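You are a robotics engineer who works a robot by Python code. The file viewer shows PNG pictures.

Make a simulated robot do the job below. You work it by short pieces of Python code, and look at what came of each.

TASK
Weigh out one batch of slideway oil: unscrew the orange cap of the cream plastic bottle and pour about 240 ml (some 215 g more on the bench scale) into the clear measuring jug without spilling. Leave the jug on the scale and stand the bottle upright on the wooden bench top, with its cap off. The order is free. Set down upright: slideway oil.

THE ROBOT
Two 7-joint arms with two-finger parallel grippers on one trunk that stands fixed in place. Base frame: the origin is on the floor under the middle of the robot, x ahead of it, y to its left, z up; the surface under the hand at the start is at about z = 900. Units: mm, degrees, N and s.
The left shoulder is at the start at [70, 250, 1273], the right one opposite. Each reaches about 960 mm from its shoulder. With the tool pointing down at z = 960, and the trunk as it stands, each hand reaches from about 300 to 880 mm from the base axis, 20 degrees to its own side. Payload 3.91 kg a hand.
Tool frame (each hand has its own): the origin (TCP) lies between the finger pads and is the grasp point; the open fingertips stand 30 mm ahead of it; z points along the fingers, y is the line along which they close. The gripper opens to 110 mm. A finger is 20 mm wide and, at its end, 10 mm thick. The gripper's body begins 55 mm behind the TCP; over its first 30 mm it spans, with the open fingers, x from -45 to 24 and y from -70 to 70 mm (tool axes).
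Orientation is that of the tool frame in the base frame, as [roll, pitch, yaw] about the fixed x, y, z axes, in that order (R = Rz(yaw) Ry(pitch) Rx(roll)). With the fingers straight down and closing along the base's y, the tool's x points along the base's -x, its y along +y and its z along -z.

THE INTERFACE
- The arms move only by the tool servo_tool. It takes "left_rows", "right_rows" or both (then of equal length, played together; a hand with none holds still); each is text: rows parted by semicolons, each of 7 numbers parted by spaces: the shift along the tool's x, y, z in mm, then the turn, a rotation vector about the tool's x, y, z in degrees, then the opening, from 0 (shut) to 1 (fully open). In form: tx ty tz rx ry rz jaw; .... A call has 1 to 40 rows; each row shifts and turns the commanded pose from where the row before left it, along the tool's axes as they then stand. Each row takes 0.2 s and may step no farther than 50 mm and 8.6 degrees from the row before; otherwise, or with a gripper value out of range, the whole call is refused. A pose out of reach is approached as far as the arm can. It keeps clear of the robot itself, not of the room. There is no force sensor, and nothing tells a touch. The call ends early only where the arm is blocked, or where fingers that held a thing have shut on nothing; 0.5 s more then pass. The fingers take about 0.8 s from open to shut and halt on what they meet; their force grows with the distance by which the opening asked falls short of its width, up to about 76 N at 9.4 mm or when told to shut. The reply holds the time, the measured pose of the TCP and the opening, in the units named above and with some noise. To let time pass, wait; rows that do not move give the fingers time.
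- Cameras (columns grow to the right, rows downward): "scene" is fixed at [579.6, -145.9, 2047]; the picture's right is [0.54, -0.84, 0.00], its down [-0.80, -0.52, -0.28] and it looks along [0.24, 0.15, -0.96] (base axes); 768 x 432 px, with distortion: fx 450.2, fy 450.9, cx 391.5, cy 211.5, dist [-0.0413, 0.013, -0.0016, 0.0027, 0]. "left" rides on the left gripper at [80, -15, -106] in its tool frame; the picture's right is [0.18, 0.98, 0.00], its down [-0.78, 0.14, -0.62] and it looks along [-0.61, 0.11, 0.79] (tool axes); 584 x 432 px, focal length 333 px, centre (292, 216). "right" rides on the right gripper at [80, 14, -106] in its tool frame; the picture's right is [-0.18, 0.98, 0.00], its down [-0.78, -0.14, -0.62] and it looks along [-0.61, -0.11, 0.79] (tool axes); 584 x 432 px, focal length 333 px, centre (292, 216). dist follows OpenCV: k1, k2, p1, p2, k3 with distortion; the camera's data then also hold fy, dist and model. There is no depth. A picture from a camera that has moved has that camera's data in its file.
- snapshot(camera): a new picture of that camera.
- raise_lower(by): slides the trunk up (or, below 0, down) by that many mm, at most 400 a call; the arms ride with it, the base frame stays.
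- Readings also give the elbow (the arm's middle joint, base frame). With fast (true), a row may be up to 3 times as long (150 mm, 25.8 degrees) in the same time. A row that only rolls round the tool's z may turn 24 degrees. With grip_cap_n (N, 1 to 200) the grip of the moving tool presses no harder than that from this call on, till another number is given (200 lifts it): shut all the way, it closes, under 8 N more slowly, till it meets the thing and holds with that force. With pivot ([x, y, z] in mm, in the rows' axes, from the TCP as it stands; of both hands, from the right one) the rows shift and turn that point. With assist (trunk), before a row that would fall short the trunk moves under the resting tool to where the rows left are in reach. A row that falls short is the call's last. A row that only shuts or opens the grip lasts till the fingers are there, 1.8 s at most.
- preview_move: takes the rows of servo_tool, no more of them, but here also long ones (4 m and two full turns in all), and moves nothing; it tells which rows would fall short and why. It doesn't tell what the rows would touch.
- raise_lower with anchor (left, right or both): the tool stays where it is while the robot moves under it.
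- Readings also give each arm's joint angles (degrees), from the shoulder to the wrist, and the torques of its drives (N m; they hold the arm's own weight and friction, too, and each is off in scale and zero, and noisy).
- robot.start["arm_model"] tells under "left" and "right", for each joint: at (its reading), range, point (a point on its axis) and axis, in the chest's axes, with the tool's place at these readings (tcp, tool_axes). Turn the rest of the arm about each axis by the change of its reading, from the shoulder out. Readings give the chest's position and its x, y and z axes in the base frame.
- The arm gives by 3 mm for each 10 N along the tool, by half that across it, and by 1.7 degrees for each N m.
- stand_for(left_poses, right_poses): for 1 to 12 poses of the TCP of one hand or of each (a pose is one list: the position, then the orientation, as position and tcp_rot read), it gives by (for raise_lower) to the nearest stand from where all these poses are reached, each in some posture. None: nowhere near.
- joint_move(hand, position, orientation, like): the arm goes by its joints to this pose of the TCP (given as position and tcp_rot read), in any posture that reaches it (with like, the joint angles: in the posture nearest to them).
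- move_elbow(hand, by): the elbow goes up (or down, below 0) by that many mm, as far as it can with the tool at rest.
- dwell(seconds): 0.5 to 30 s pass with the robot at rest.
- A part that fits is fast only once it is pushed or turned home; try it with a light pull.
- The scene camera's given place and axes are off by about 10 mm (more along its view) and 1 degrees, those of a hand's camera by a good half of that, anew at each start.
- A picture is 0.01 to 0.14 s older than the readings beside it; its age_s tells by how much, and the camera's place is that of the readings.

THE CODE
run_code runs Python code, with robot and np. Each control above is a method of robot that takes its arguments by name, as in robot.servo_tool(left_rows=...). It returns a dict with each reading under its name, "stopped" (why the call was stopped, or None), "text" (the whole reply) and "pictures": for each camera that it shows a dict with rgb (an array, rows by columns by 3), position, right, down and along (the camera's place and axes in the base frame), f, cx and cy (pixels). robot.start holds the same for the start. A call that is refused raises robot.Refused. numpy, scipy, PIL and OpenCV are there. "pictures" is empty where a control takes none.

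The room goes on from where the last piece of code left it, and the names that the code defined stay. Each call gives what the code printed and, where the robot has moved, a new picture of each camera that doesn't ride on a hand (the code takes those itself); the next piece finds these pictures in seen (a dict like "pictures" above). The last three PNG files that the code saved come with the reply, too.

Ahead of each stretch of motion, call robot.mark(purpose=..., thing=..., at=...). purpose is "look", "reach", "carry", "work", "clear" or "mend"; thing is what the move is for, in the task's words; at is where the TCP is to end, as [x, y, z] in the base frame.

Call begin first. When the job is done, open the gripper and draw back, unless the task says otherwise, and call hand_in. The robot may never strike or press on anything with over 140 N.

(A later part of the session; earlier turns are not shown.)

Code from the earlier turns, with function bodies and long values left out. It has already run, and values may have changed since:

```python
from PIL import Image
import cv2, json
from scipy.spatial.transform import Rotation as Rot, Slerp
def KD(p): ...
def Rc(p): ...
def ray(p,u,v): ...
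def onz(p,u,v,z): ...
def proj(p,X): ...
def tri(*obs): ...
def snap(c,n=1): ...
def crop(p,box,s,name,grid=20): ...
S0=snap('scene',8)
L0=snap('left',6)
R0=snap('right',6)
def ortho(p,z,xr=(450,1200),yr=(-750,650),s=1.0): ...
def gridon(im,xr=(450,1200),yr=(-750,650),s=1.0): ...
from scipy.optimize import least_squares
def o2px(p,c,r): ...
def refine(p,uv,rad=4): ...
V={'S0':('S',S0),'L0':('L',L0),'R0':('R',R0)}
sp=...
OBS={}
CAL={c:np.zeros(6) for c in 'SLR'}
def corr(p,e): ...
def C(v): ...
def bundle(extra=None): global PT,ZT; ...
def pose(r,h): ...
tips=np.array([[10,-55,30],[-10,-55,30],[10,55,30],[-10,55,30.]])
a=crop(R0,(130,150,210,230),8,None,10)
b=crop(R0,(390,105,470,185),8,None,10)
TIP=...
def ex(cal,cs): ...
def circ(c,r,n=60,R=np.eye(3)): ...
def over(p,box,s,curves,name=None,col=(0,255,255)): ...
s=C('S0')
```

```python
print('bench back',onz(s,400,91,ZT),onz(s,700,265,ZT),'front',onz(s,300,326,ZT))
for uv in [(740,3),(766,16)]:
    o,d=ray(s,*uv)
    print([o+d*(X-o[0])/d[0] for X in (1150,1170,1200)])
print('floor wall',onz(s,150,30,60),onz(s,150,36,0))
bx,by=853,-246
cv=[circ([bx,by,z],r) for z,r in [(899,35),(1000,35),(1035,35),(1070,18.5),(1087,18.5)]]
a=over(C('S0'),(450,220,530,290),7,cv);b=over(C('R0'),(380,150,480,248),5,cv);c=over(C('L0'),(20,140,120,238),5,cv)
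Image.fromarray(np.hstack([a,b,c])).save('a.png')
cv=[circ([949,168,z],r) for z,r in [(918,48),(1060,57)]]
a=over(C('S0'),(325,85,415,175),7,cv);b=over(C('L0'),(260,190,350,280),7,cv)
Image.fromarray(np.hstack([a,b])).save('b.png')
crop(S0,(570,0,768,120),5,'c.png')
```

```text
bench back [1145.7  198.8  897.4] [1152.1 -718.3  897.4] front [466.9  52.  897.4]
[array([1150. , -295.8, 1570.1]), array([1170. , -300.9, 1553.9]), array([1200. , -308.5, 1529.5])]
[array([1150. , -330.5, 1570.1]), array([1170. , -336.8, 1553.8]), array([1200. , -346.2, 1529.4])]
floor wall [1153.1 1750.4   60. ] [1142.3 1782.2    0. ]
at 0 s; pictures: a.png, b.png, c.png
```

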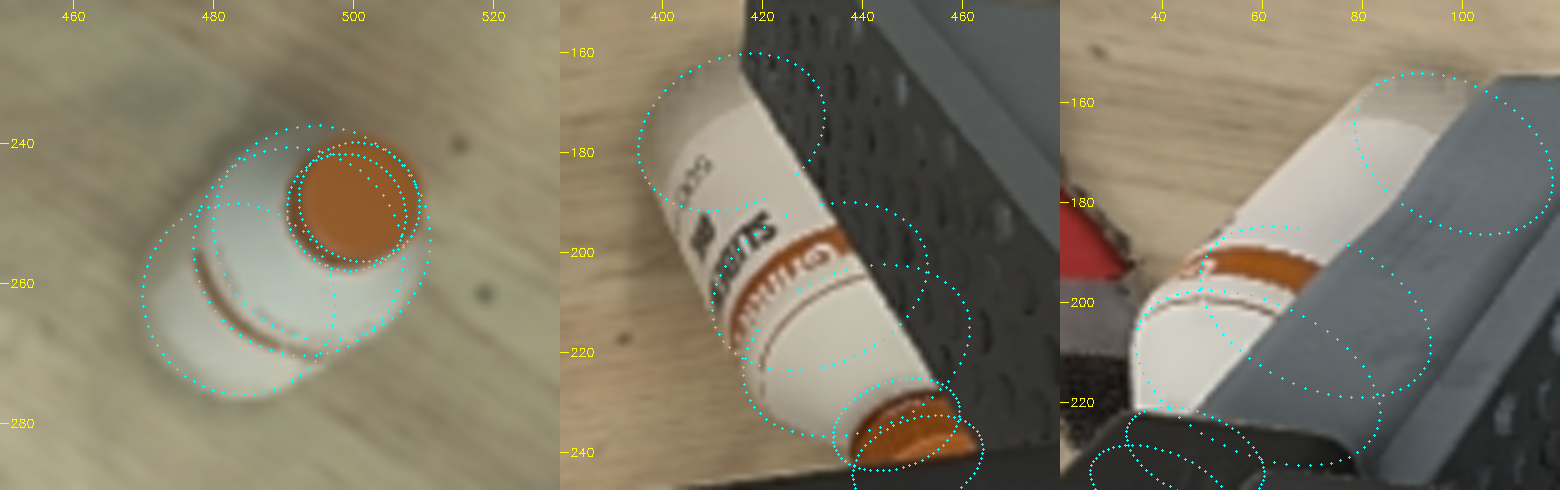

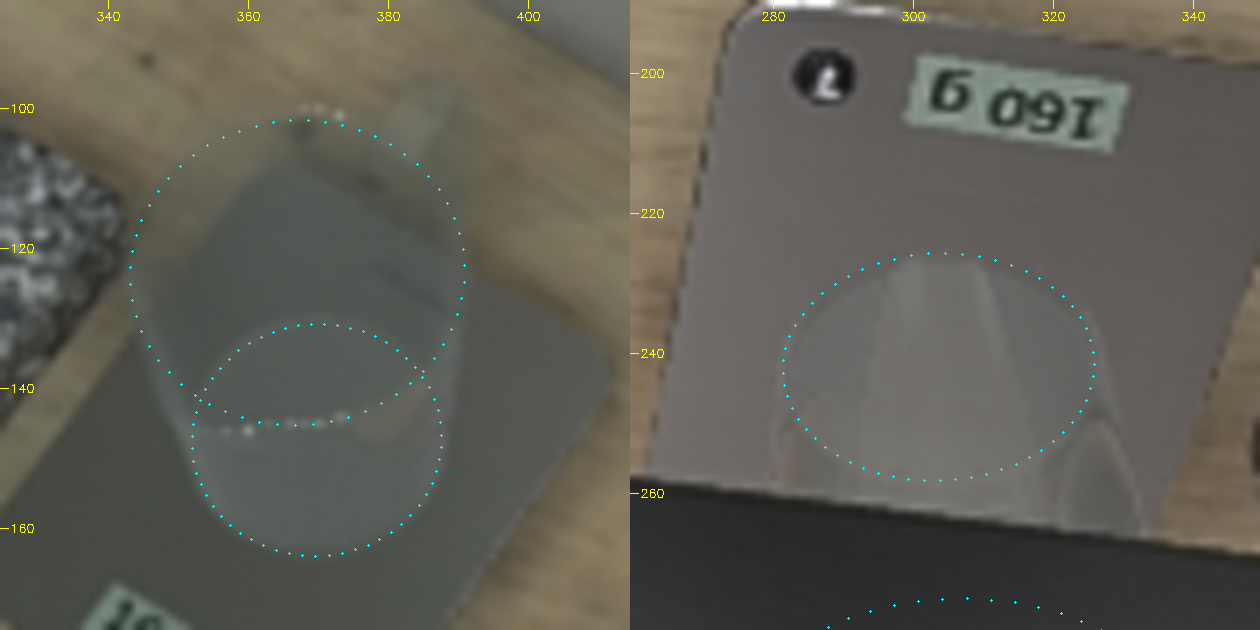

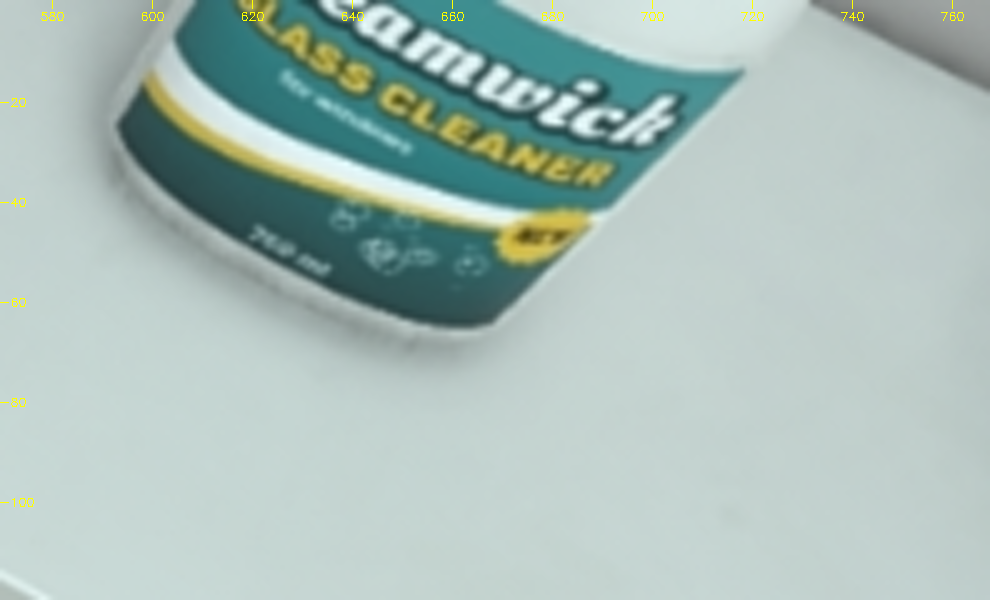

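```python
AM=robot.start['arm_model'];last=robot.start
def fk(h,q,chest=None):
    m=AM[h];R=np.eye(3);t=np.zeros(3);pts=[]
    for i in range(7):
        a=np.array(m['axis'][i]);a/=np.linalg.norm(a);p=np.array(m['point'][i]);pts.append(R@p+t)
        Ri=Rot.from_rotvec(a*np.radians(q[i]-m['at'][i])).as_matrix();t=t+R@(p-Ri@p);R=R@Ri
    cp=np.array(last['chest position'] if chest is None else chest);CA=np.array(last['chest axes']).T
    return cp+CA@(R@np.array(m['tcp'])+t),CA@R@np.array(m['tool_axes']).T,cp+np.array(pts)@CA.T
def ik(h,t,R,q0,chest=None):
    rg=np.array(AM[h]['range']);q0=np.clip(q0,rg[:,0]+.01,rg[:,1]-.01)
    def f(q):
        a,B,_=fk(h,q,chest);return np.r_[a-t,np.degrees(Rot.from_matrix(B@R.T).as_rotvec())*3,(q-q0)*.03]
    s=least_squares(f,q0,bounds=(rg[:,0],rg[:,1]));return s.x,np.linalg.norm(s.fun[:6])
def rv(ax,deg): return Rot.from_rotvec(np.array(ax,float)/np.linalg.norm(ax)*np.radians(deg)).as_matrix()
def side(az,p):
    z=rv([0,0,1],az)@rv([0,1,0],p)@[1,0,0];x=rv([0,0,1],az)@rv([0,1,0],p)@[0,0,1];return np.array([x,np.cross(z,x),z]).T
DOWN=np.diag([-1.,1,-1])
def eul(R): return Rot.from_matrix(R).as_euler('xyz',degrees=True)
def P6(t,R): return [float(v) for v in np.r_[t,eul(R)]]
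print(fk('right',last['right_joint angles'])[0],fk('left',last['left_joint angles'])[0])
def pourpose(th,lip,az=0,p=12,d=115,roll=0):
    B=rv([0,0,1],az)@rv([1,0,0],-th)
    return np.array(lip)-B@[0,15,d],B@side(roll,p)
poses=[P6([854,-245,980],side(-6,12)),P6([720,20,1090],side(10,12))]+[P6(*pourpose(th,[936,146,z],roll=8)) for th,z in [(55,1120),(75,1105),(95,1090)]]
print(robot.stand_for(right_poses=poses)['text'])
print(robot.stand_for(right_poses=poses,left_poses=[P6([720,20,1220],DOWN)]*4+[P6([760,190,930],DOWN)])['text'])
for sg in (1,-1):
    q=np.array(last['right_joint angles']);ch=[5.4,-.2,1192];t0=np.array([559.4,-432.7,1268])
    for u in np.linspace(0,1,16)[1:]:
        q,e=ik('right',t0+(np.array([760,-235,1040])-t0)*u,rv([0,0,1],-6*u)@rv([0,1,0],-78*u)@DOWN@rv([0,0,1],sg*180*u),q,ch)
    print(sg,q,e,fk('right',q,ch)[2][3])
    for ps in poses:
        q,e=ik('right',ps[:3],Rot.from_euler('xyz',ps[3:],degrees=True).as_matrix(),q,ch);pp=fk('right',q,ch)[2];print('  ',q,round(e,1),pp[3],pp[5],np.linalg.norm(pp[5]-pp[1]))
Image.fromarray(gridon(ortho(C('S0'),1524,(380,700),(-80,300),2),(380,700),(-80,300),2)).save('a.png')
Image.fromarray(gridon(ortho(C('S0'),1445,(380,700),(-80,300),2),(380,700),(-80,300),2)).save('b.png')
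```

```text
[ 555.2 -429.8 1351.4] [ 543.2   67.  1336. ]
by: None
by: None
1 [ -66.   147.    42.6  102.1 -164.    57.4  120.8] 21.133491158912257 [ 389.8 -455.4 1318.4]
   [ -66.   147.    37.2   89.7 -164.    33.4  121.1] 83.1 [ 389.6 -456.6 1317. ] [ 637.5 -280.9 1105. ] 574.4991418160654
   [ -66.   147.    58.9  110.6 -164.    38.6  107.8] 103.5 [ 389.8 -452.4 1323.2] [ 529.  -137.8 1185.5] 471.6511615841962
   [ -66.   147.    56.1   93.2 -159.7   23.7   50.4] 247.0 [ 389.9 -452.8 1322.3] [ 626.5 -194.6 1201.4] 558.5739120368993
   [ -66.   147.    57.4   92.7 -160.2   26.5   30. ] 237.8 [ 389.8 -452.6 1322.7] [ 628.2 -192.3 1210. ] 560.7465408028442
   [ -66.   147.    59.    92.7 -162.4   28.8   10.3] 237.1 [ 389.8 -452.4 1323.2] [ 627.3 -187.4 1220. ] 560.7680028896641
-1 [ -54.7  147.    28.9  108.9 -164.    49.5 -172. ] 187.57369275297444 [ 358.7 -458.7 1375.1]
   [ -65.8  147.    33.9   92.  -164.    37.3 -172. ] 213.1 [ 388.9 -457.4 1317.2] [ 623.1 -287.9 1085.4] 564.0601288803343
   [ -56.2  147.    48.6  115.4 -164.    35.  -172. ] 253.6 [ 363.5 -454.2 1372.6] [ 507.9 -161.9 1196.6] 445.8607595002364
   [ -63.   147.    48.6   94.3 -164.    14.8 -172. ] 462.0 [ 382.7 -454.2 1336.7] [ 622.9 -216.8 1184.2] 553.2677298097329
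   [ -58.8  147.    45.3   94.9 -164.    11.7 -172. ] 505.5 [ 371.5 -454.8 1358. ] [ 620.5 -227.7 1204.1] 550.4284764260668
   [ -55.2  147.    43.2   95.3 -164.     7.  -172. ] 555.1 [ 360.4 -455.3 1376.2] [ 618.1 -235.1 1226.5] 548.728385829108
at 0 s; pictures: scene, a.png, b.png
```

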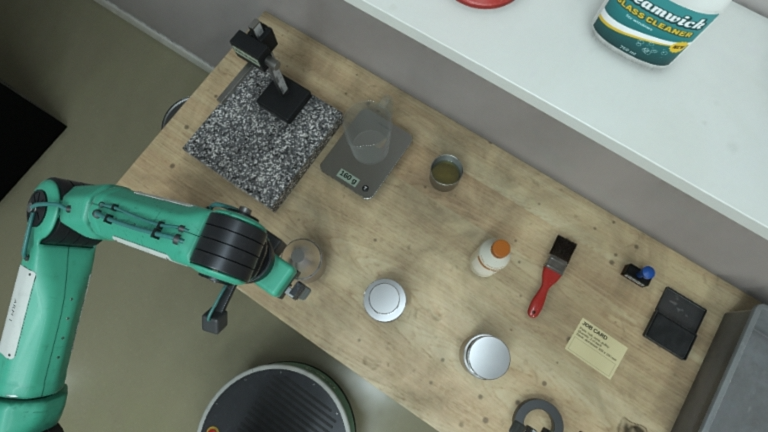

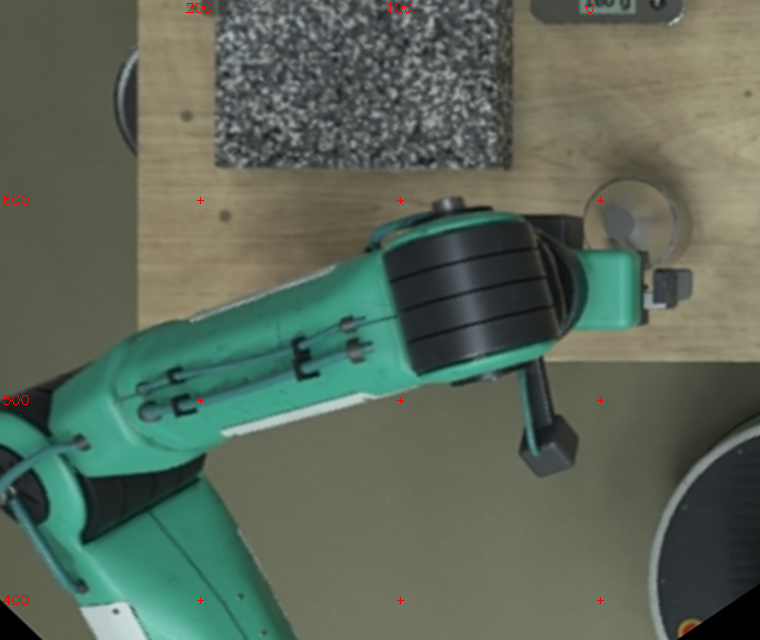

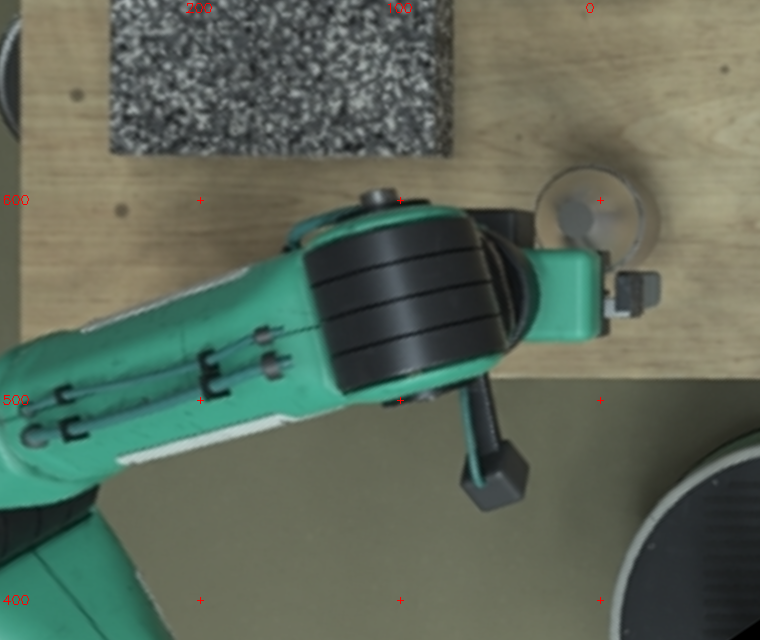

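```python
for ps in poses: print(np.array(ps),robot.stand_for(right_poses=[ps])['text'])
rng=np.random.default_rng(0)
for dz in (0,-80,-150):
    ch=[5.4,-.2,1272+dz];q=np.array([80,20,-60,60,0,0,0.])
    for ps in poses:
        q,e=ik('right',ps[:3],Rot.from_euler('xyz',ps[3:],degrees=True).as_matrix(),q,ch);pp=fk('right',q,ch)[2];print(dz,q,round(e,1),pp[3],pp[5],round(np.linalg.norm(pp[5]-pp[1])))
for X in (930,915,900,885,870,850):
    t,R=pourpose(80,[X,146,1100],roll=8);print(X,np.linalg.norm((t-190*R[:,2]-[70.6,-248.8,0])[:2]),robot.stand_for(right_poses=[P6(t,R)])['text'])
for X in (1025,1015,1005,990,970,950):
    print(X,X-190-70.6,robot.stand_for(right_poses=[P6([X,-250,1200],side(0,0))])['text'])
```

```text
[ 854. -245.  980.  180.  -78.   -6.] by: -100.0
[ 720.   20. 1090.  180.  -78.   10.] by: 0.0
[ 936.    43.2 1066.3  105.9  -32.5   75.9] by: None
[ 936.    31.  1089.7  101.   -13.    77.8] by: None
[ 936.    32.7 1115.    96.8    6.6   78. ] by: None
0 [  76.3   30.8 -106.6   71.   -11.5  -48.   -65.7] 0.0 [ 412.7 -437.  1183. ] [ 669.2 -225.5 1019.5] 650
0 [  84.7   18.7 -104.7   96.7   -0.4  -67.5  -77.9] 0.0 [ 453.7 -358.5 1231.7] [ 537.   -12.2 1129.5] 542
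0 [  79.8  -14.9 -108.    19.6   14.7  -38.9 -139.9] 0.2 [ 445.1 -127.5 1198.5] [ 751.8   60.7 1110.1] 766
0 [  82.   -14.3 -111.7   22.    16.1  -44.5 -156.9] 0.0 [ 449.  -132.1 1212. ] [ 752.    62.6 1124.9] 764
0 [  84.5  -17.5 -124.4   19.    24.6  -46.6 -172. ] 0.1 [ 444.3 -112.8 1224.7] [ 751.9   74.3 1137.2] 766
-80 [  85.8   33.5 -109.9   78.1   -2.1  -49.6  -70.6] 0.0 [ 413.4 -453.5 1160.5] [ 669.2 -225.5 1019.5] 623
-80 [  95.2   19.1 -105.7   99.9    9.8  -67.7  -78.9] 0.0 [ 453.9 -361.2 1222.1] [ 537.   -12.2 1129.5] 527
-80 [  89.4  -10.6 -113.    31.    26.4  -43.9 -142.9] 0.1 [ 460.2 -156.6 1180.6] [ 751.9   60.7 1110.1] 753
-80 [  91.9  -11.2 -117.4   31.4   28.4  -48.  -159.6] 0.0 [ 459.7 -153.8 1196. ] [ 752.    62.5 1124.9] 752
-80 [  96.5  -16.3 -137.1   28.6   42.6  -47.9 -172. ] 0.1 [ 450.  -123.6 1220.7] [ 751.9   74.3 1137.2] 756
-150 [  94.3   34.7 -112.6   82.     6.2  -49.9  -74.6] 0.0 [ 409.8 -461.  1140.1] [ 669.2 -225.5 1019.5] 608
-150 [ 104.5   19.  -106.5  100.6   18.9  -66.3  -80.2] 0.0 [ 444.2 -361.1 1213.1] [ 537.   -12.2 1129.5] 523
-150 [  96.3   -9.7 -114.4   33.8   35.1  -45.1 -147.6] 0.1 [ 460.4 -163.2 1156.7] [ 751.9   60.7 1110.1] 748
-150 [  98.6  -10.6 -118.7   33.4   36.8  -48.5 -164.5] 0.0 [ 457.5 -157.6 1171.2] [ 752.    62.5 1124.9] 749
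-150 [ 105.4  -17.3 -147.    32.5   56.1  -45.2 -172. ] 4.2 [ 440.  -119.2 1206.8] [ 749.3   71.5 1134. ] 751
930 744.5150904892562 by: None
915 730.9356342925864 by: None
900 717.4127703011608 by: -100.0
885 703.9497599286943 by: -100.0
870 690.5501039143696 by: -100.0
850 672.7889872509214 by: -100.0
code9:11: UserWarning: Gimbal lock detected. Setting third angle to zero since it is not possible to uniquely determine all angles.
  print(X,X-190-70.6,robot.stand_for(right_poses=[P6([X,-250,1200],side(0,0))])['text'])
1025 764.4 by: None
1015 754.4 by: None
1005 744.4 by: None
990 729.4 by: -100.0
970 709.4 by: 0.0
950 689.4 by: 0.0
at 0 s; pictures: scene
```

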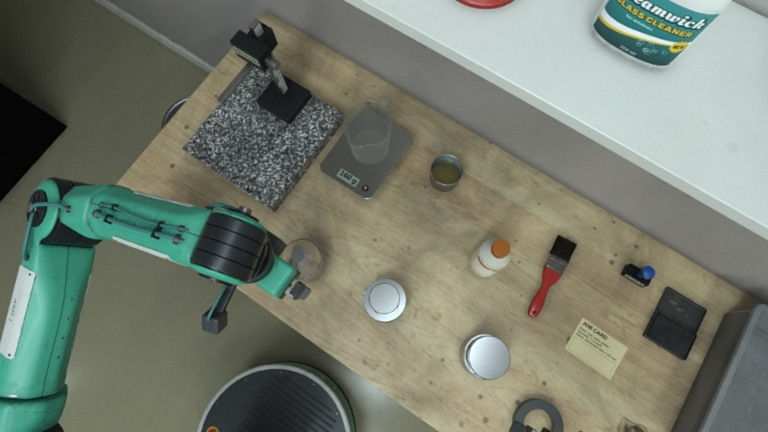

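```python
import warnings;warnings.filterwarnings('ignore')
def rows(start,ps,jaws):
    t0,R0_=start;out=[]
    if np.isscalar(jaws): jaws=[jaws]*len(ps)
    for (t,R),j in zip(ps,jaws):
        d=R0_.T@(np.array(t)-t0);w=np.degrees(Rot.from_matrix(R0_.T@R).as_rotvec())
        out.append(' '.join('%.3f'%v for v in np.r_[d,w,j]));t0,R0_=np.array(t,float),R
    return '; '.join(out)
for X in (980,1000,1015,1025,1040):
    print(X,robot.preview_move(left_rows=rows(pose(last,'left'),[([750,250,1250],rv([0,1,0],-70)@DOWN),([X,250,1250],rv([0,1,0],-90)@DOWN)],1))['text'])
```

```text
980 every row is in reach
1000 every row is in reach
1015 every row is in reach
1025 every row is in reach
1040 left hand would fall short: row 2 (row 2: the arm is stretched; short by 8.0 mm and 1.0 degrees; no clear posture reaches the last pose from here; with assist the robot looks for a place from which the rows are in reach)
at 0 s; pictures: scene
```

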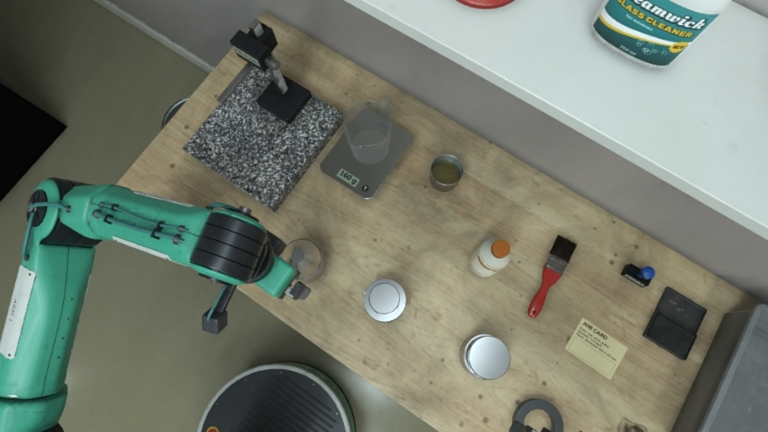

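```python
CYL=[(631,-91,52,1016),(651,-351,50,1016),(605,132,52,1003)]
def cyl_clear(pts,rad):
    out=[]
    for x,y,r,zt in CYL:
        dh=np.clip(np.hypot(pts[:,0]-x,pts[:,1]-y)-r,0,None);dv=np.clip(pts[:,2]-zt,0,None);out.append((np.hypot(dh,dv)-rad).min())
    return np.array(out)
def armpts(h,q,ch=None):
    t,R,pp=fk(h,q,ch);u=np.linspace(0,1,25)[:,None]
    return np.vstack([pp[3]+(pp[5]-pp[3])*u,pp[5]+(t-110*R[:,2]-pp[5])*u])
def sideb(az,p): return side(az,p)@rv([0,0,1],180)
def pourpose(th,lip,az=0,p=12,d=93,roll=0):
    B=rv([0,0,1],az)@rv([1,0,0],-th);R=B@sideb(roll,p)
    return np.array(lip)-B@[0,15,d]-10*R[:,2],R
Rg=sideb(-6,12);tg=np.array([854,-245,1000])-10*Rg[:,2]
seq=[([740,-235,1170],Rg),(tg,Rg),([692,-5,1112],sideb(30,12))]+[pourpose(th,[936,146,z],az=5,roll=8) for th,z in [(55,1120),(75,1105),(95,1090)]]
for dz in (-70,):
    ch=[5.4+4.5,-3,1269+dz];q=np.array([80,30,-100,80,0,-50,100.])
    for t,R in seq:
        q,e=ik('right',t,R,q,ch);pp=fk('right',q,ch)[2];print(dz,q,round(e,1),pp[3],pp[5],round(np.linalg.norm(pp[5]-pp[1])),cyl_clear(armpts('right',q,ch),45))
qs=np.array(last['right_joint angles'])
for tgt in ([740,-235,1240],[700,-300,1260],[650,-400,1270]):
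  for q3 in (-60,-90,-110):
    q,e=ik('right',tgt,Rg,[80,40,q3,90,0,-50,100])
    tr=np.array([fk('right',qs+(q-qs)*u)[0] for u in np.linspace(0,1,21)]);a,b=tr[0],tr[-1]
    u=np.clip((tr-a)@(b-a)/((b-a)@(b-a)),0,1);print(tgt,q,'dev',np.linalg.norm(tr-a-u[:,None]*(b-a),axis=1).max().round(),tr[10])
for zz in (1220,1290):
  for a0,a1 in [(-225,100),(-240,110)]:
    ps=[(np.array([548,64,1334])+(np.array([700,0,zz+60])-[548,64,1334])*u,rv([0,0,1],a0*u)@DOWN) for u in np.linspace(0,1,7)[1:]]
    ps+=[([700,0,zz],rv([0,0,1],a)@DOWN) for a in np.linspace(a0,a1,15)]
    print(zz,a0,a1,robot.preview_move(left_rows=rows(pose(last,'left'),ps,.6))['text'])
```

```text
-70 [ 96.   47.  -96.1 108.8  15.1 -67.3  88.2] 0.0 [ 361.  -530.7 1227.3] [ 555.2 -215.6 1209.5] 482 [149.4 148.5 313.8]
-70 [ 80.8  36.4 -99.3  82.5  -2.4 -51.9 100.5] 0.0 [ 403.9 -473.1 1142.7] [ 659.4 -224.6 1041.6] 606 [ 43.4  14.5 266.1]
-70 [  92.6   32.1 -100.5  108.4    6.9  -45.4   91.3] 0.0 [ 424.2 -447.6 1211.7] [ 531.1  -98.  1151.5] 484 [ 73.9 171.7 146.5]
-70 [  89.9   -9.4 -110.1   34.6   24.1  -41.7   35.7] 0.1 [ 466.7 -167.9 1192. ] [ 748.7   62.9 1125.1] 747 [ 89.5 222.5 115.5]
-70 [  91.9  -10.8 -115.3   33.8   25.7  -45.4   20.1] 0.0 [ 464.7 -158.8 1203.8] [ 748.3   68.8 1132.6] 749 [ 99.6 235.8 119.5]
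-70 [  93.   -13.6 -120.3   31.    26.1  -47.9    4.6] 0.0 [ 459.8 -140.6 1209.2] [ 747.2   81.8 1136.6] 753 [107.6 252.4 118.4]
[740, -235, 1240] [ 79.3  46.2 -75.2 108.   11.6 -69.3  75.5] dev 170.0 [ 639.4 -558.6 1312.7]
[740, -235, 1240] [ 91.4  47.2 -90.7 108.   14.  -67.3  84.9] dev 169.0 [ 637.8 -557.9 1297.5]
[740, -235, 1240] [  99.7   46.6 -101.3  108.    15.4  -65.7   91.3] dev 168.0 [ 638.2 -553.9 1284.1]
[700, -300, 1260] [ 79.5  57.4 -72.8 115.3  16.4 -66.3  73.4] dev 134.0 [ 616.6 -538.7 1348.7]
[700, -300, 1260] [ 93.   58.5 -89.4 115.3  17.2 -64.   81.6] dev 135.0 [ 612.1 -544.8 1333.2]
[700, -300, 1260] [ 102.5   58.  -101.   115.3   17.6  -62.4   87.3] dev 135.0 [ 610.4 -546.1 1319.6]
[650, -400, 1270] [ 77.5  74.2 -69.6 120.5  22.6 -55.6  70.3] dev 110.0 [ 586.2 -520.3 1381.2]
[650, -400, 1270] [ 92.6  75.1 -86.8 120.5  21.9 -53.9  75.2] dev 116.0 [ 576.8 -537.5 1368.9]
[650, -400, 1270] [103.   74.9 -98.6 120.5  21.3 -52.8  78.6] dev 120.0 [ 571.2 -547.5 1358.4]
1220 -225 100 every row is in reach
1220 -240 110 left hand would fall short: row 6, 7, 8 (row 6: joint 7 at its end (1 is at the shoulder); short by 11.0 mm and 15.0 degrees; another posture of the arm reaches the last pose; with assist the robot looks for a place from which the rows are in reach)
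1290 -225 100 left hand would fall short: row 6, 7 (row 6: joint 6, 7 at its end (1 is at the shoulder); short by 5.0 mm and 4.0 degrees; another posture of the arm reaches the last pose; with assist the robot looks for a place from which the rows are in reach)
1290 -240 110 left hand would fall short: row 6, 7, 8 (row 6: joint 6, 7 at its end (1 is at the shoulder); short by 13.0 mm and 17.0 degrees; another posture of the arm reaches the last pose; with assist the robot looks for a place from which the rows are in reach)
at 0 s; pictures: scene
```

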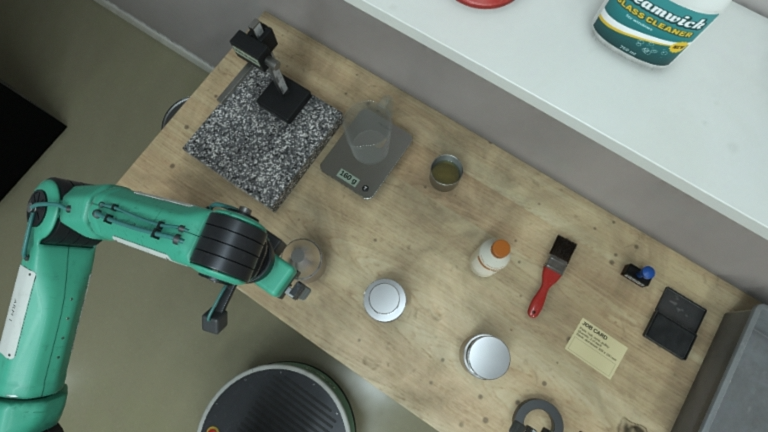

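```python
def show(r):
    global last
    last=r
    print('stopped:',r['stopped'],'t',r['clock'])
    for h in ('left','right'): print(h,r[h+'_position'],r[h+'_tcp_rot'],r[h+'_opening'],'q',r[h+'_joint angles'],'tq',r[h+'_joint torques'],'el',r[h+'_elbow'])
    print('chest',r['chest position'])
Rg=sideb(-10,15);tg=np.array([854,-245,994])-10*Rg[:,2]
q,e=ik('right',[745,-226,1140],Rg,[90,45,-105,100,10,-60,90]);print(q,e)
robot.mark(purpose='reach',thing='cream plastic bottle of slideway oil',at=tg.round().tolist())
r=robot.joint_move(hand='right',position=[745,-226,1140],orientation=eul(Rg).tolist(),like=q.tolist());show(r)
R1=snap('right',6);V['R1']=('R',R1)
bx,by=854,-245
cv=[circ([bx,by,z],r_) for z,r_ in [(1000,34),(1040,34),(1076,18.5),(1098,18.5)]]+[circ([949,168,z],r_) for z,r_ in [(918,48),(1060,57)]]
over(C('R1'),(0,0,584,432),2,cv,'a.png')
```

```text
[  89.4   42.7 -101.8  104.5    8.4  -70.1   97.2] 0.005575984690441995
stopped: None t 6.5
left [548.2, 65.9, 1332.8] [179.9, -0.1, -180.0] 110.1 q [102.9, 21.9, -68.7, 91.4, 103.9, -115.3, 75.0] tq [21.71, 1.85, 6.26, -3.36, -0.02, -0.11, -0.25] el [434.6, 381.2, 1367.2]
right [744.8, -226.3, 1140.1] [179.9, 74.9, 170.0] 110.0 q [86.4, 43.2, -97.5, 105.4, 7.5, -71.2, 94.6] tq [15.96, 0.71, 12.38, 1.07, -1.39, -0.11, -0.16] el [376.7, -507.2, 1248.6]
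chest [5.5, -1.0, 1271.0]
at 7 s; pictures: scene, a.png
```

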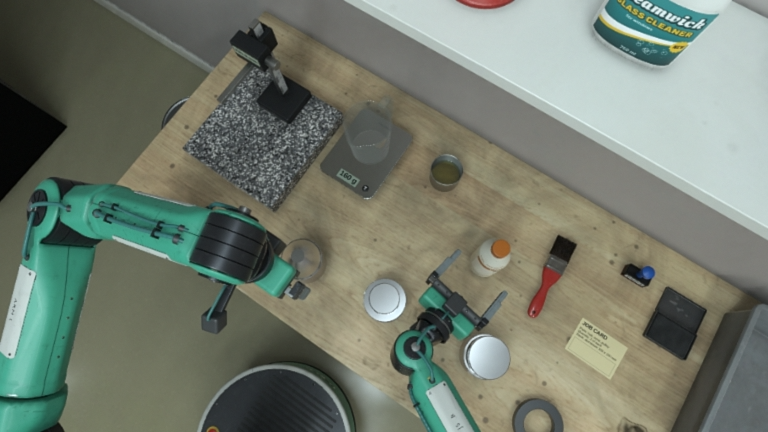

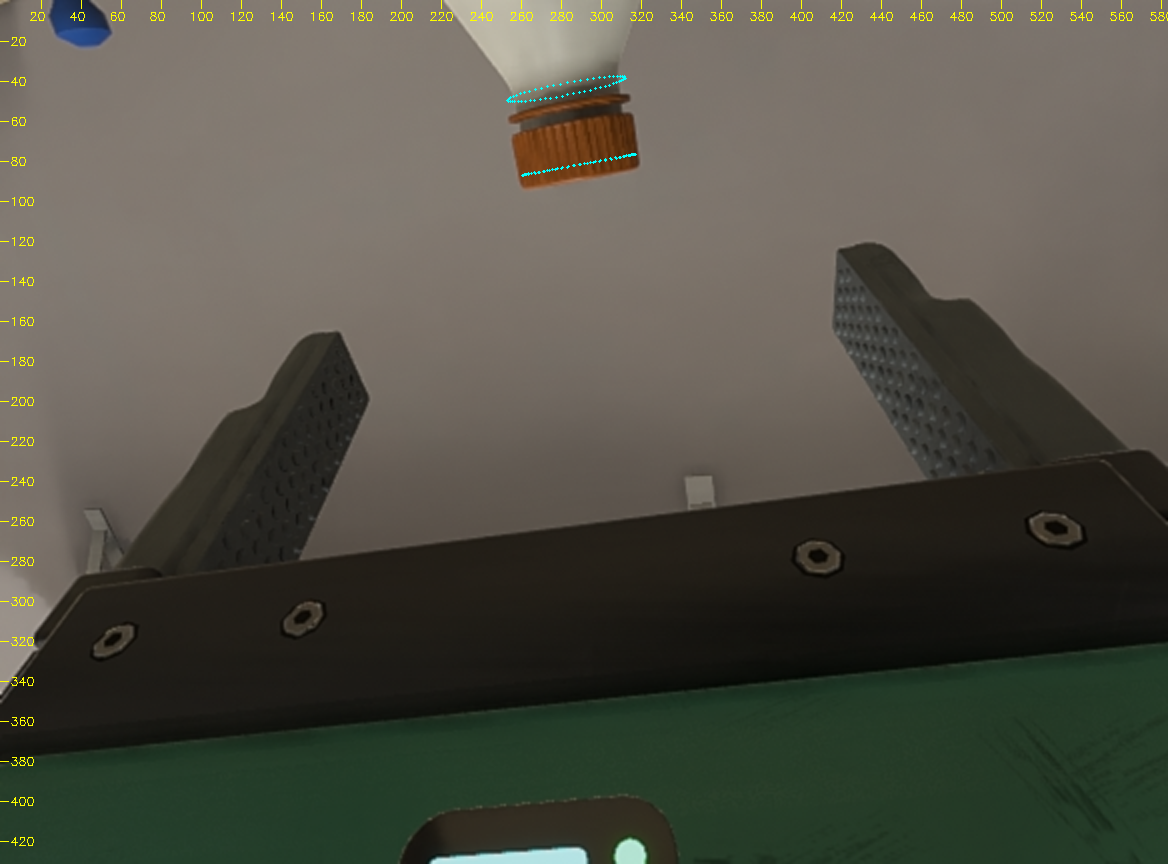

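```python
S1=snap('scene',8);r1=last;t,R=pose(last,'right')
sc=corr(S1,CAL['S'])
ln=lambda a,b,n=15:np.linspace(a,b,n)
fing=[t+ln([x,y,-55],[x,y,30])@R.T for x in (-10,) for y in (-55,55)]
a=over(sc,(400,230,520,350),7,fing)
b=crop(R1,(220,0,340,120),7,None,10)
Image.fromarray(np.hstack([a,b])).save('a.png')
def onaxis(p,u,v,xy):
    o,d=ray(p,u,v);n=np.r_[np.array(xy)-o[:2],0];n/=np.linalg.norm(n);X=o+d*((np.r_[xy,0]-o)@n)/(d@n)
    return np.array([np.cross(n,X-np.r_[xy,0])[2],X[2]])
c=C('R1');print(c['position'])
for uv in [(260,93.5),(319,83),(255,66.5),(316,56),(254,60),(314.5,48),(256,47),(309,35),(222,0),(316,0)]: print(uv,onaxis(c,*uv,[853,-245]))
print(tri((c,289.5,88),(C('S0'),501,247.7)))
```

```text
[ 628.2 -192.3 1097. ]
(260, 93.5) [ -19.4 1101.7]
(319, 83) [  19.4 1101.9]
(255, 66.5) [ -19.2 1085.5]
(316, 56) [  19.7 1086. ]
(254, 60) [ -19.1 1081.7]
(314.5, 48) [  19.4 1081.4]
(256, 47) [ -16.3 1074.8]
(309, 35) [  17.1 1073.8]
(222, 0) [ -30.9 1047. ]
(316, 0) [  24.  1056.4]
(array([ 850.1, -244.2, 1101.6]), [0.1, 0.1])
at 7 s; pictures: a.png
```

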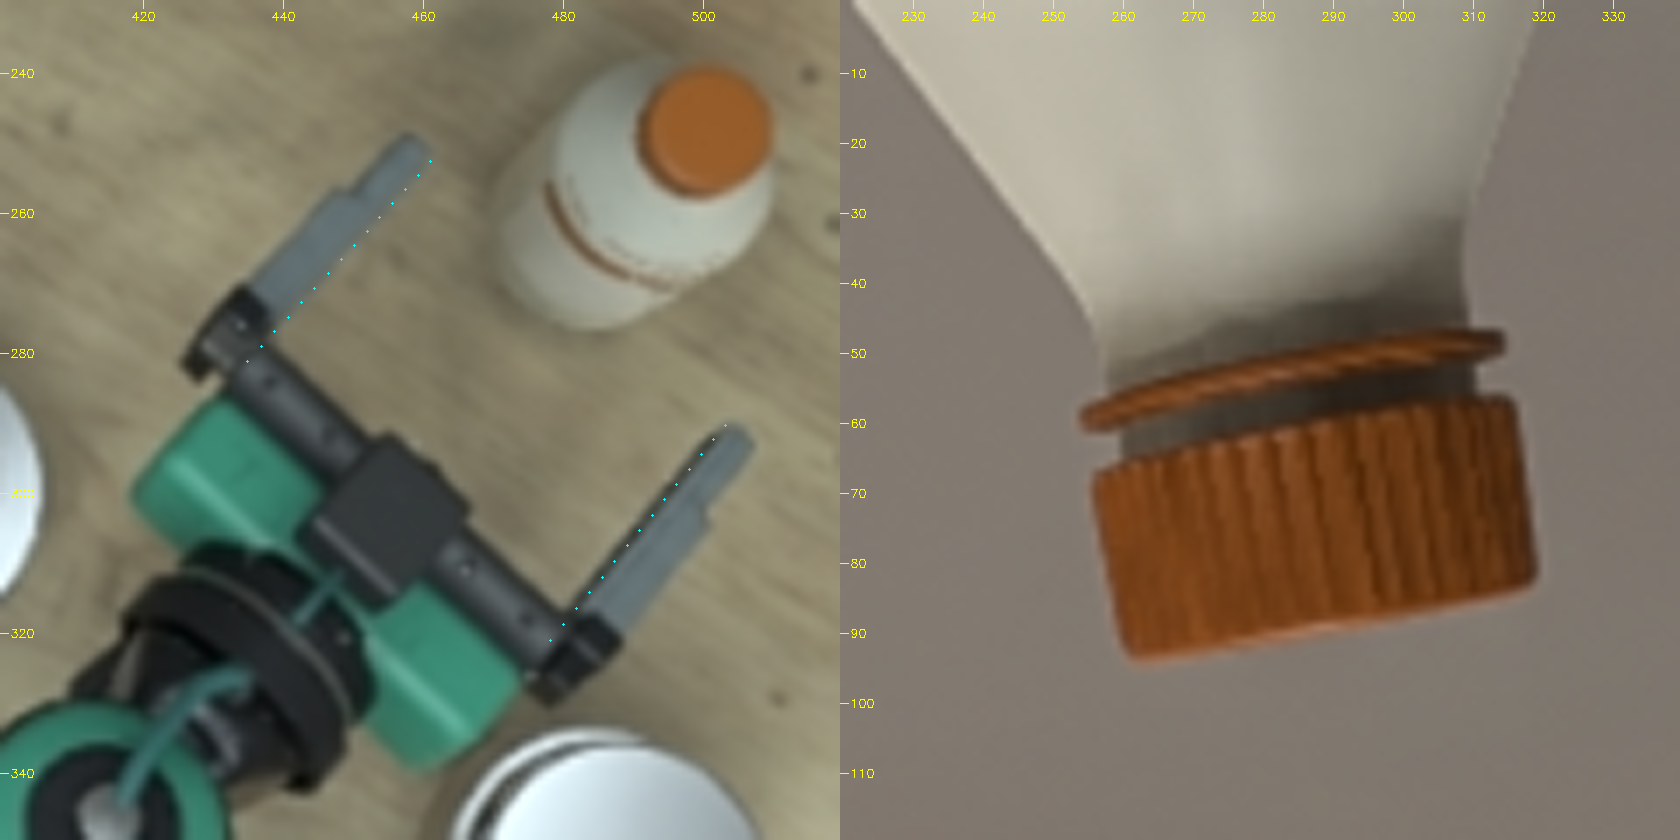

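```python
def ease(n): u=np.arange(1,n+1)/n;return u*u*(3-2*u)
def bez(pts,u):
    p=np.array(pts,float)
    while len(p)>1: p=p[:-1]*(1-u)+p[1:]*u
    return p[0]
def slerp(A,B,u): return Rot.from_rotvec(Rot.from_matrix(B@A.T).as_rotvec()*u).as_matrix()@A
BOT=np.array([851,-244.5]);tg=np.r_[BOT,994]-10*Rg[:,2]
cl=[]
for q0 in ([50,30,-50],[65,35,-80],[75,35,-100],[90,35,-120]):
    q,e=ik('right',tg+[-4,3,2],Rg,q0+[75,0,-50,100]);cc=cyl_clear(armpts('right',q)-[-4,3,2],45);cl.append(cc.min());print(q,cc)
t0,Rr=pose(last,'right')
ps=[(bez([t0,[800,-235.5,1040],tg],u),Rg) for u in ease(11)]
rr=rows((t0,Rr),ps,1);pv=robot.preview_move(right_rows=rr)['text'];print(pv)
if min(cl)>15 and pv.startswith('every'):
    show(robot.servo_tool(right_rows=rr))
    R2=snap('right',4);V['R2']=('R',R2)
    over(C('R2'),(0,0,584,432),2,[circ(np.r_[BOT,z],34) for z in (920,960,1000)],'a.png')
    S2=snap('scene',4);crop(S2,(350,210,560,400),5,'b.png')
```

```text
[ 54.3  30.  -64.7  76.8 -13.1 -51.3  80.3] [ 32.6  20.3 253.6]
[ 66.1  32.8 -85.   76.8  -8.2 -53.4  94.3] [ 32.6  24.5 253.6]
[ 74.4  32.6 -98.8  76.8  -4.7 -54.3 103.6] [ 32.6  30.  253.6]
[  83.    30.4 -113.6   76.8   -0.8  -54.7  113.7] [ 32.6  36.1 253.6]
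every row is in reach
stopped: None t 9.0
left [548.5, 65.7, 1332.7] [179.9, -0.2, -180.0] 110.1 q [102.9, 21.9, -68.7, 91.5, 103.9, -115.3, 75.0] tq [22.1, 1.61, 6.55, -3.37, 0.03, -0.19, -0.29] el [434.6, 381.2, 1367.2]
right [843.5, -242.5, 996.5] [180.0, 74.9, 170.0] 110.0 q [75.1, 32.5, -100.1, 76.6, -4.7, -54.1, 104.7] tq [19.04, 2.77, 11.22, 2.03, -1.09, -0.29, -0.17] el [407.7, -450.4, 1179.9]
chest [5.9, -0.9, 1271.1]
at 9 s; pictures: scene, a.png, b.png
```

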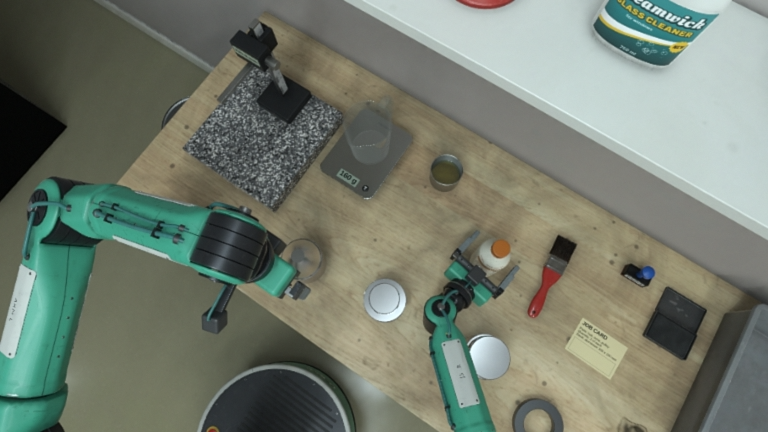

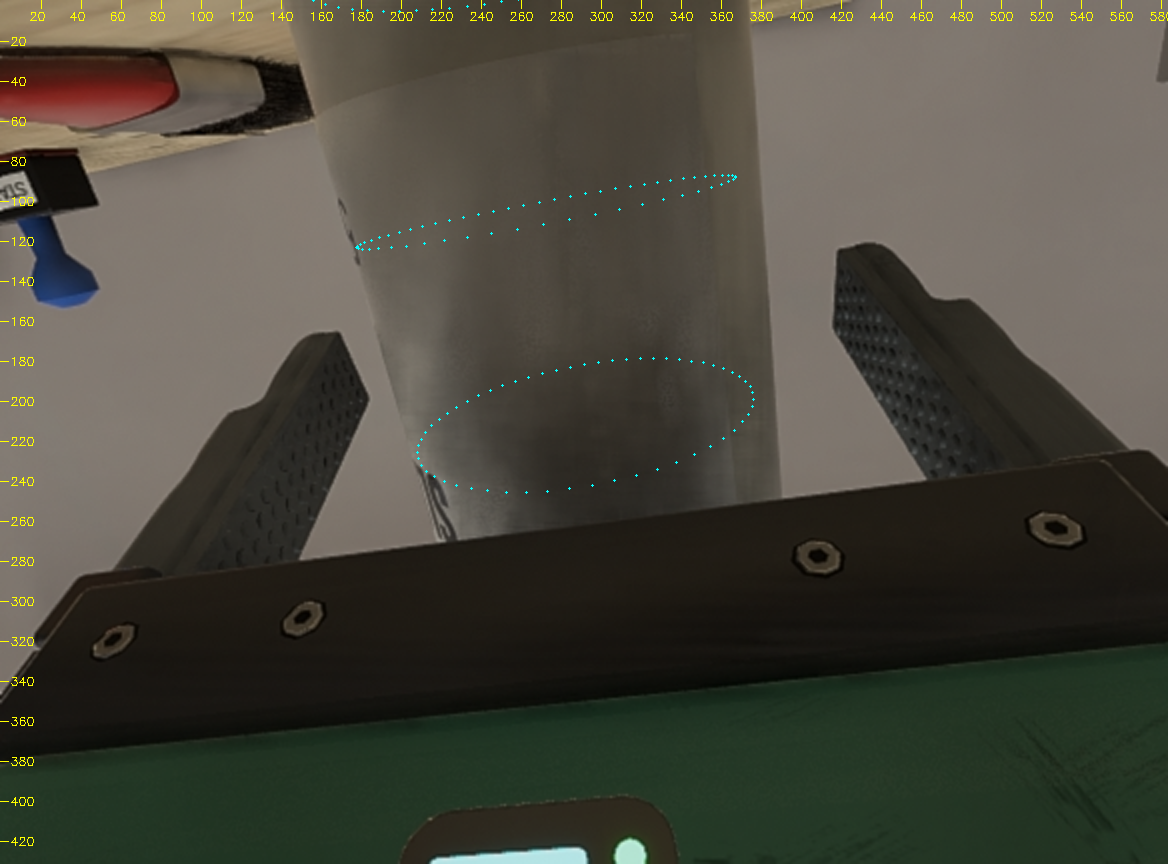

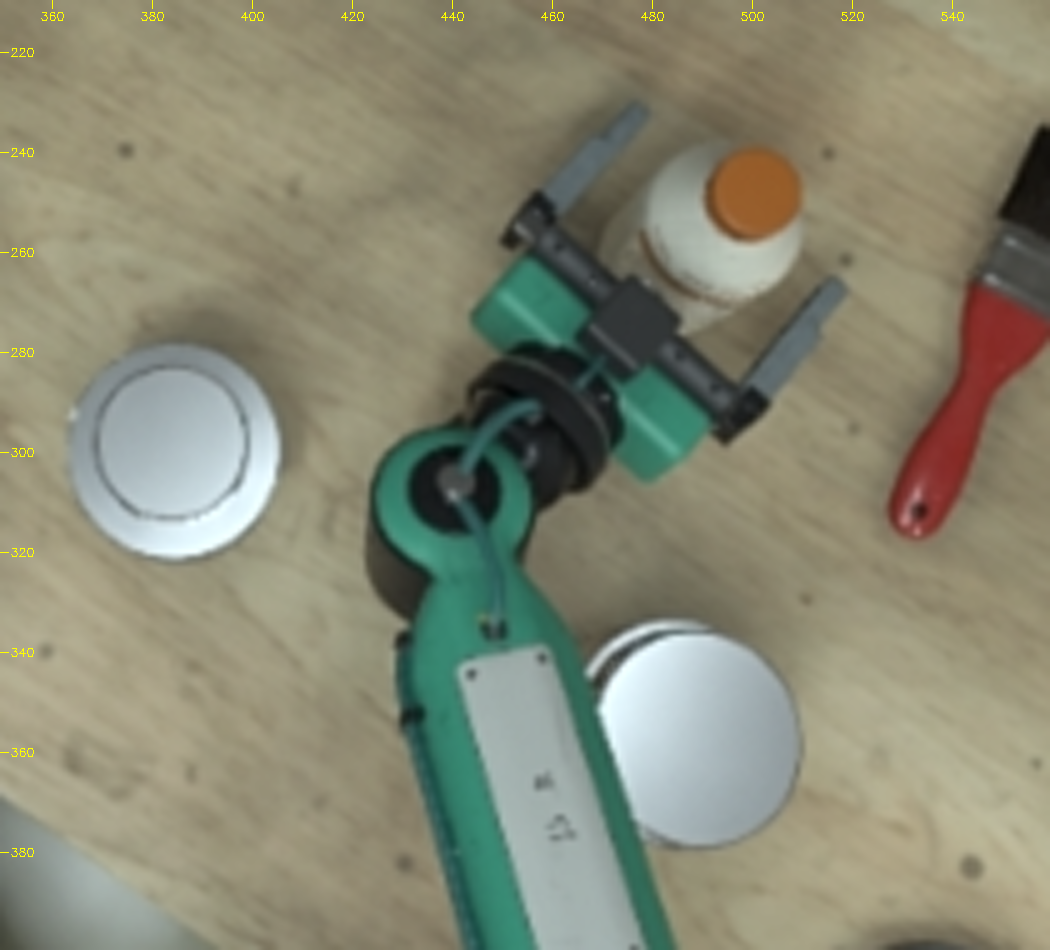

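```python
show(robot.servo_tool(right_rows='0 1.5 0 0 0 0 0.85; 0 0 0 0 0 0 0',grip_cap_n=42))
rG=last
R3=snap('right',4);V['R3']=('R',R3);S3=snap('scene',6)
over(C('R3'),(0,0,584,432),1,[],'a.png')
def capblob(p,near,rad=18):
    u,v=[int(x) for x in near];w=p['rgb'][v-rad:v+rad,u-rad:u+rad].astype(float)
    w=cv2.resize(w,None,fx=4,fy=4,interpolation=cv2.INTER_CUBIC)
    m=((w[...,0]>1.35*w[...,1])&(w[...,1]>1.3*w[...,2])).astype(np.uint8)
    n,lab,st,ce=cv2.connectedComponentsWithStats(m);k=1+np.argmax(st[1:,4]);return (ce[k]+.5)/4-.5+[u-rad,v-rad],st[k,4]/16
print(capblob(S0,(501,248)),capblob(S3,(501,248)))
tG,RG=pose(rG,'right')
def bpose(c,B): # c: point of the bottle axis at the height of its cap top
    return np.array(c)+B@(tG-CAP0),B@RG
CAP0=np.array([851,-243.5,1101.7]);print('axis in tool',RG.T@(np.r_[CAP0[:2],994]-tG))
def pourB(th,az=5,roll=8): return rv([0,0,1],az)@rv([1,0,0],-th)@rv([0,0,1],roll+10)
def pourpose(th,lip,az=5,roll=8):
    B0=rv([0,0,1],az)@rv([1,0,0],-th);return bpose(np.array(lip)-B0@[0,16,-2],pourB(th,az,roll))
for dz in (0,70):
  for lip in ([936,146],[945,150]):
    ps=[bpose(CAP0+[0,0,110+dz],np.eye(3)),bpose([700,0,1215+dz],rv([0,0,1],40)),bpose([700,0,1215+dz],rv([0,0,1],10)),pourpose(0,[880,30,1215+dz])]+[pourpose(th,lip+[z+dz]) for th,z in [(45,1135),(55,1120),(75,1105),(95,1090)]]
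    print(dz,lip,robot.preview_move(right_rows=rows((tG,RG),ps,0))['text'],[round(np.linalg.norm(t-190*R[:,2]-[75,-252,1270])) for t,R in ps])
```

```text
stopped: None t 11.6
left [548.5, 65.7, 1332.8] [179.9, -0.2, -180.0] 110.1 q [103.0, 21.9, -68.6, 91.5, 103.9, -115.3, 75.0] tq [22.09, 2.6, 6.31, -3.28, -0.01, -0.1, -0.22] el [440.1, 382.5, 1367.1]
right [842.5, -240.3, 996.5] [179.4, 75.1, 169.4] 71.0 q [75.0, 32.5, -99.8, 76.7, -4.9, -54.3, 104.7] tq [19.74, 2.9, 12.11, 1.64, -1.45, -0.33, -0.15] el [406.0, -448.4, 1179.0]
chest [5.4, -0.7, 1272.3]
(array([500.3, 248.2]), np.float64(252.875)) (array([499.6, 248. ]), np.float64(255.875))
axis in tool [ 0.1 -1.7  9.3]
0 [936, 146] every row is in reach [599, 496, 514, 667, 760, 760, 760, 764]
0 [945, 150] right hand would fall short: row 8 (row 8: joint 2 at its end (1 is at the shoulder); short by 21.0 mm and 20.0 degrees; the last pose is in reach with the trunk moved by -50.0 mm; with assist the robot looks for a place from which the rows are in reach) [599, 496, 514, 667, 770, 770, 770, 774]
70 [936, 146] every row is in reach [590, 485, 503, 659, 750, 750, 751, 755]
70 [945, 150] every row is in reach [590, 485, 503, 659, 760, 760, 761, 765]
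at 12 s; pictures: scene, a.png
```

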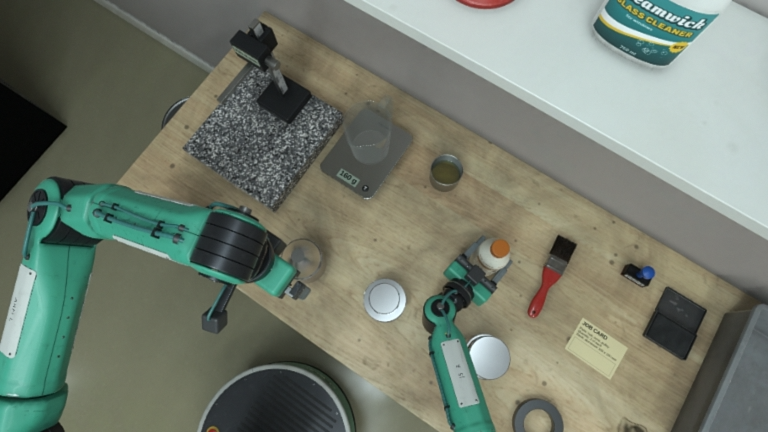

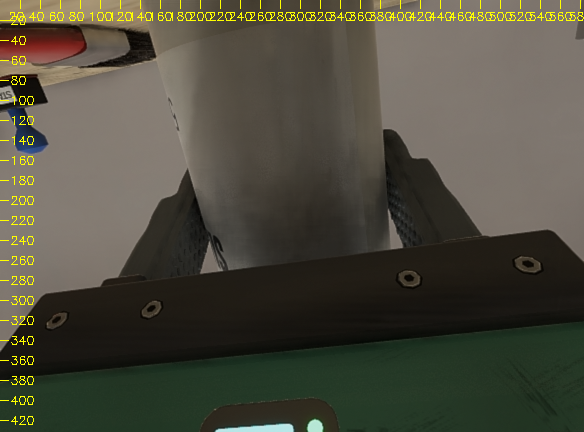

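```python
CAP0=np.array([850.7,-242.2,1101.7])
def ss(u,a=0,b=1): u=np.clip((u-a)/(b-a),0,1);return u*u*(3-2*u)
def trap(n,k=3):
    v=np.minimum(1,np.minimum(np.arange(1,n+1),np.arange(n,0,-1))/k);return np.cumsum(v)/v.sum()
HAND=np.array([[88,14,-112,25],[0,0,-190,48],[0,0,-140,42],[0,50,-85,28],[0,-50,-85,28],[0,0,-85,30]],float)
def hclear(t,R):
    B=R@RG.T;c=t-B@(tG-CAP0)
    bot=np.vstack([circ(c-B@[0,0,h],37,16,B) for h in (204,150,100)])
    return np.minimum(cyl_clear(t+HAND[:,:3]@R.T,HAND[:,3]),cyl_clear(bot,0))
U=np.array([700,0,1218.]);n=29
pr=[];pl=[];tl,Rl=pose(last,'left');jl=[]
for u,w in zip(np.arange(1,n+1)/n,trap(n)):
    c=CAP0+(U-CAP0)*[ss(u,.17,.9),ss(u,.17,.9),ss(u,0,.36)]
    pr.append(bpose(c,rv([0,0,1],40*ss(u,.2,.9))))
    pl.append((tl+(np.array([700,0,1285])-tl)*[ss(u,0,.8),ss(u,0,.9),ss(u,0,.9)],rv([0,0,1],-222*w)@slerp(Rl,DOWN,u)));jl.append(1-.4*ss(u,.3,.9))
print(np.min([hclear(*p) for p in pr],0))
kw=dict(right_rows=rows((tG,RG),pr,0),left_rows=rows((tl,Rl),pl,jl))
pv=robot.preview_move(**kw)['text'];print(pv)
if pv.startswith('every') and np.min([hclear(*p) for p in pr])>15:
    robot.mark(purpose='carry',thing='cream plastic bottle, to under the left hand',at=pr[-1][0].round().tolist())
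    show(robot.servo_tool(**kw));print(pr[-1][0],eul(pr[-1][1]))
    L4=snap('left',6);V['L4']=('L',L4);R4=snap('right',4)
    def capnow():
        t,R=pose(last,'right');B=R@RG.T;return t-B@(tG-CAP0),B
    c,B=capnow();print(c,B[:,2]*57.3)
    over(C('L4'),(0,0,584,432),2,[circ(c,19,R=B),circ(c-16*B[:,2],19,R=B)],'a.png');Image.fromarray(R4['rgb']).save('b.png')
```

```text
[15.6 49.1 75.2]
every row is in reach
stopped: None t 17.9
left [700.6, -0.6, 1286.9] [179.9, -0.2, -42.0] 64.9 q [104.1, 5.2, -80.9, 54.9, 95.6, -105.9, -170.3] tq [25.14, 3.22, 5.1, -1.99, -0.09, -0.06, -0.28] el [456.2, 264.4, 1372.6]
right [692.7, -5.1, 1114.0] [179.1, 75.1, -150.9] 71.0 q [84.6, 31.7, -99.8, 106.3, 2.0, -44.7, 90.6] tq [18.84, 1.33, 14.66, 2.03, -1.83, 0.07, -0.15] el [418.7, -443.9, 1234.5]
chest [5.7, -1.6, 1273.5]
[ 692.5   -3.8 1112.8] [ 179.4   75.1 -150.6]
[ 700.3   -1.4 1219.2] [ 0.  -0.1 57.3]
at 18 s; pictures: scene, a.png, b.png
```

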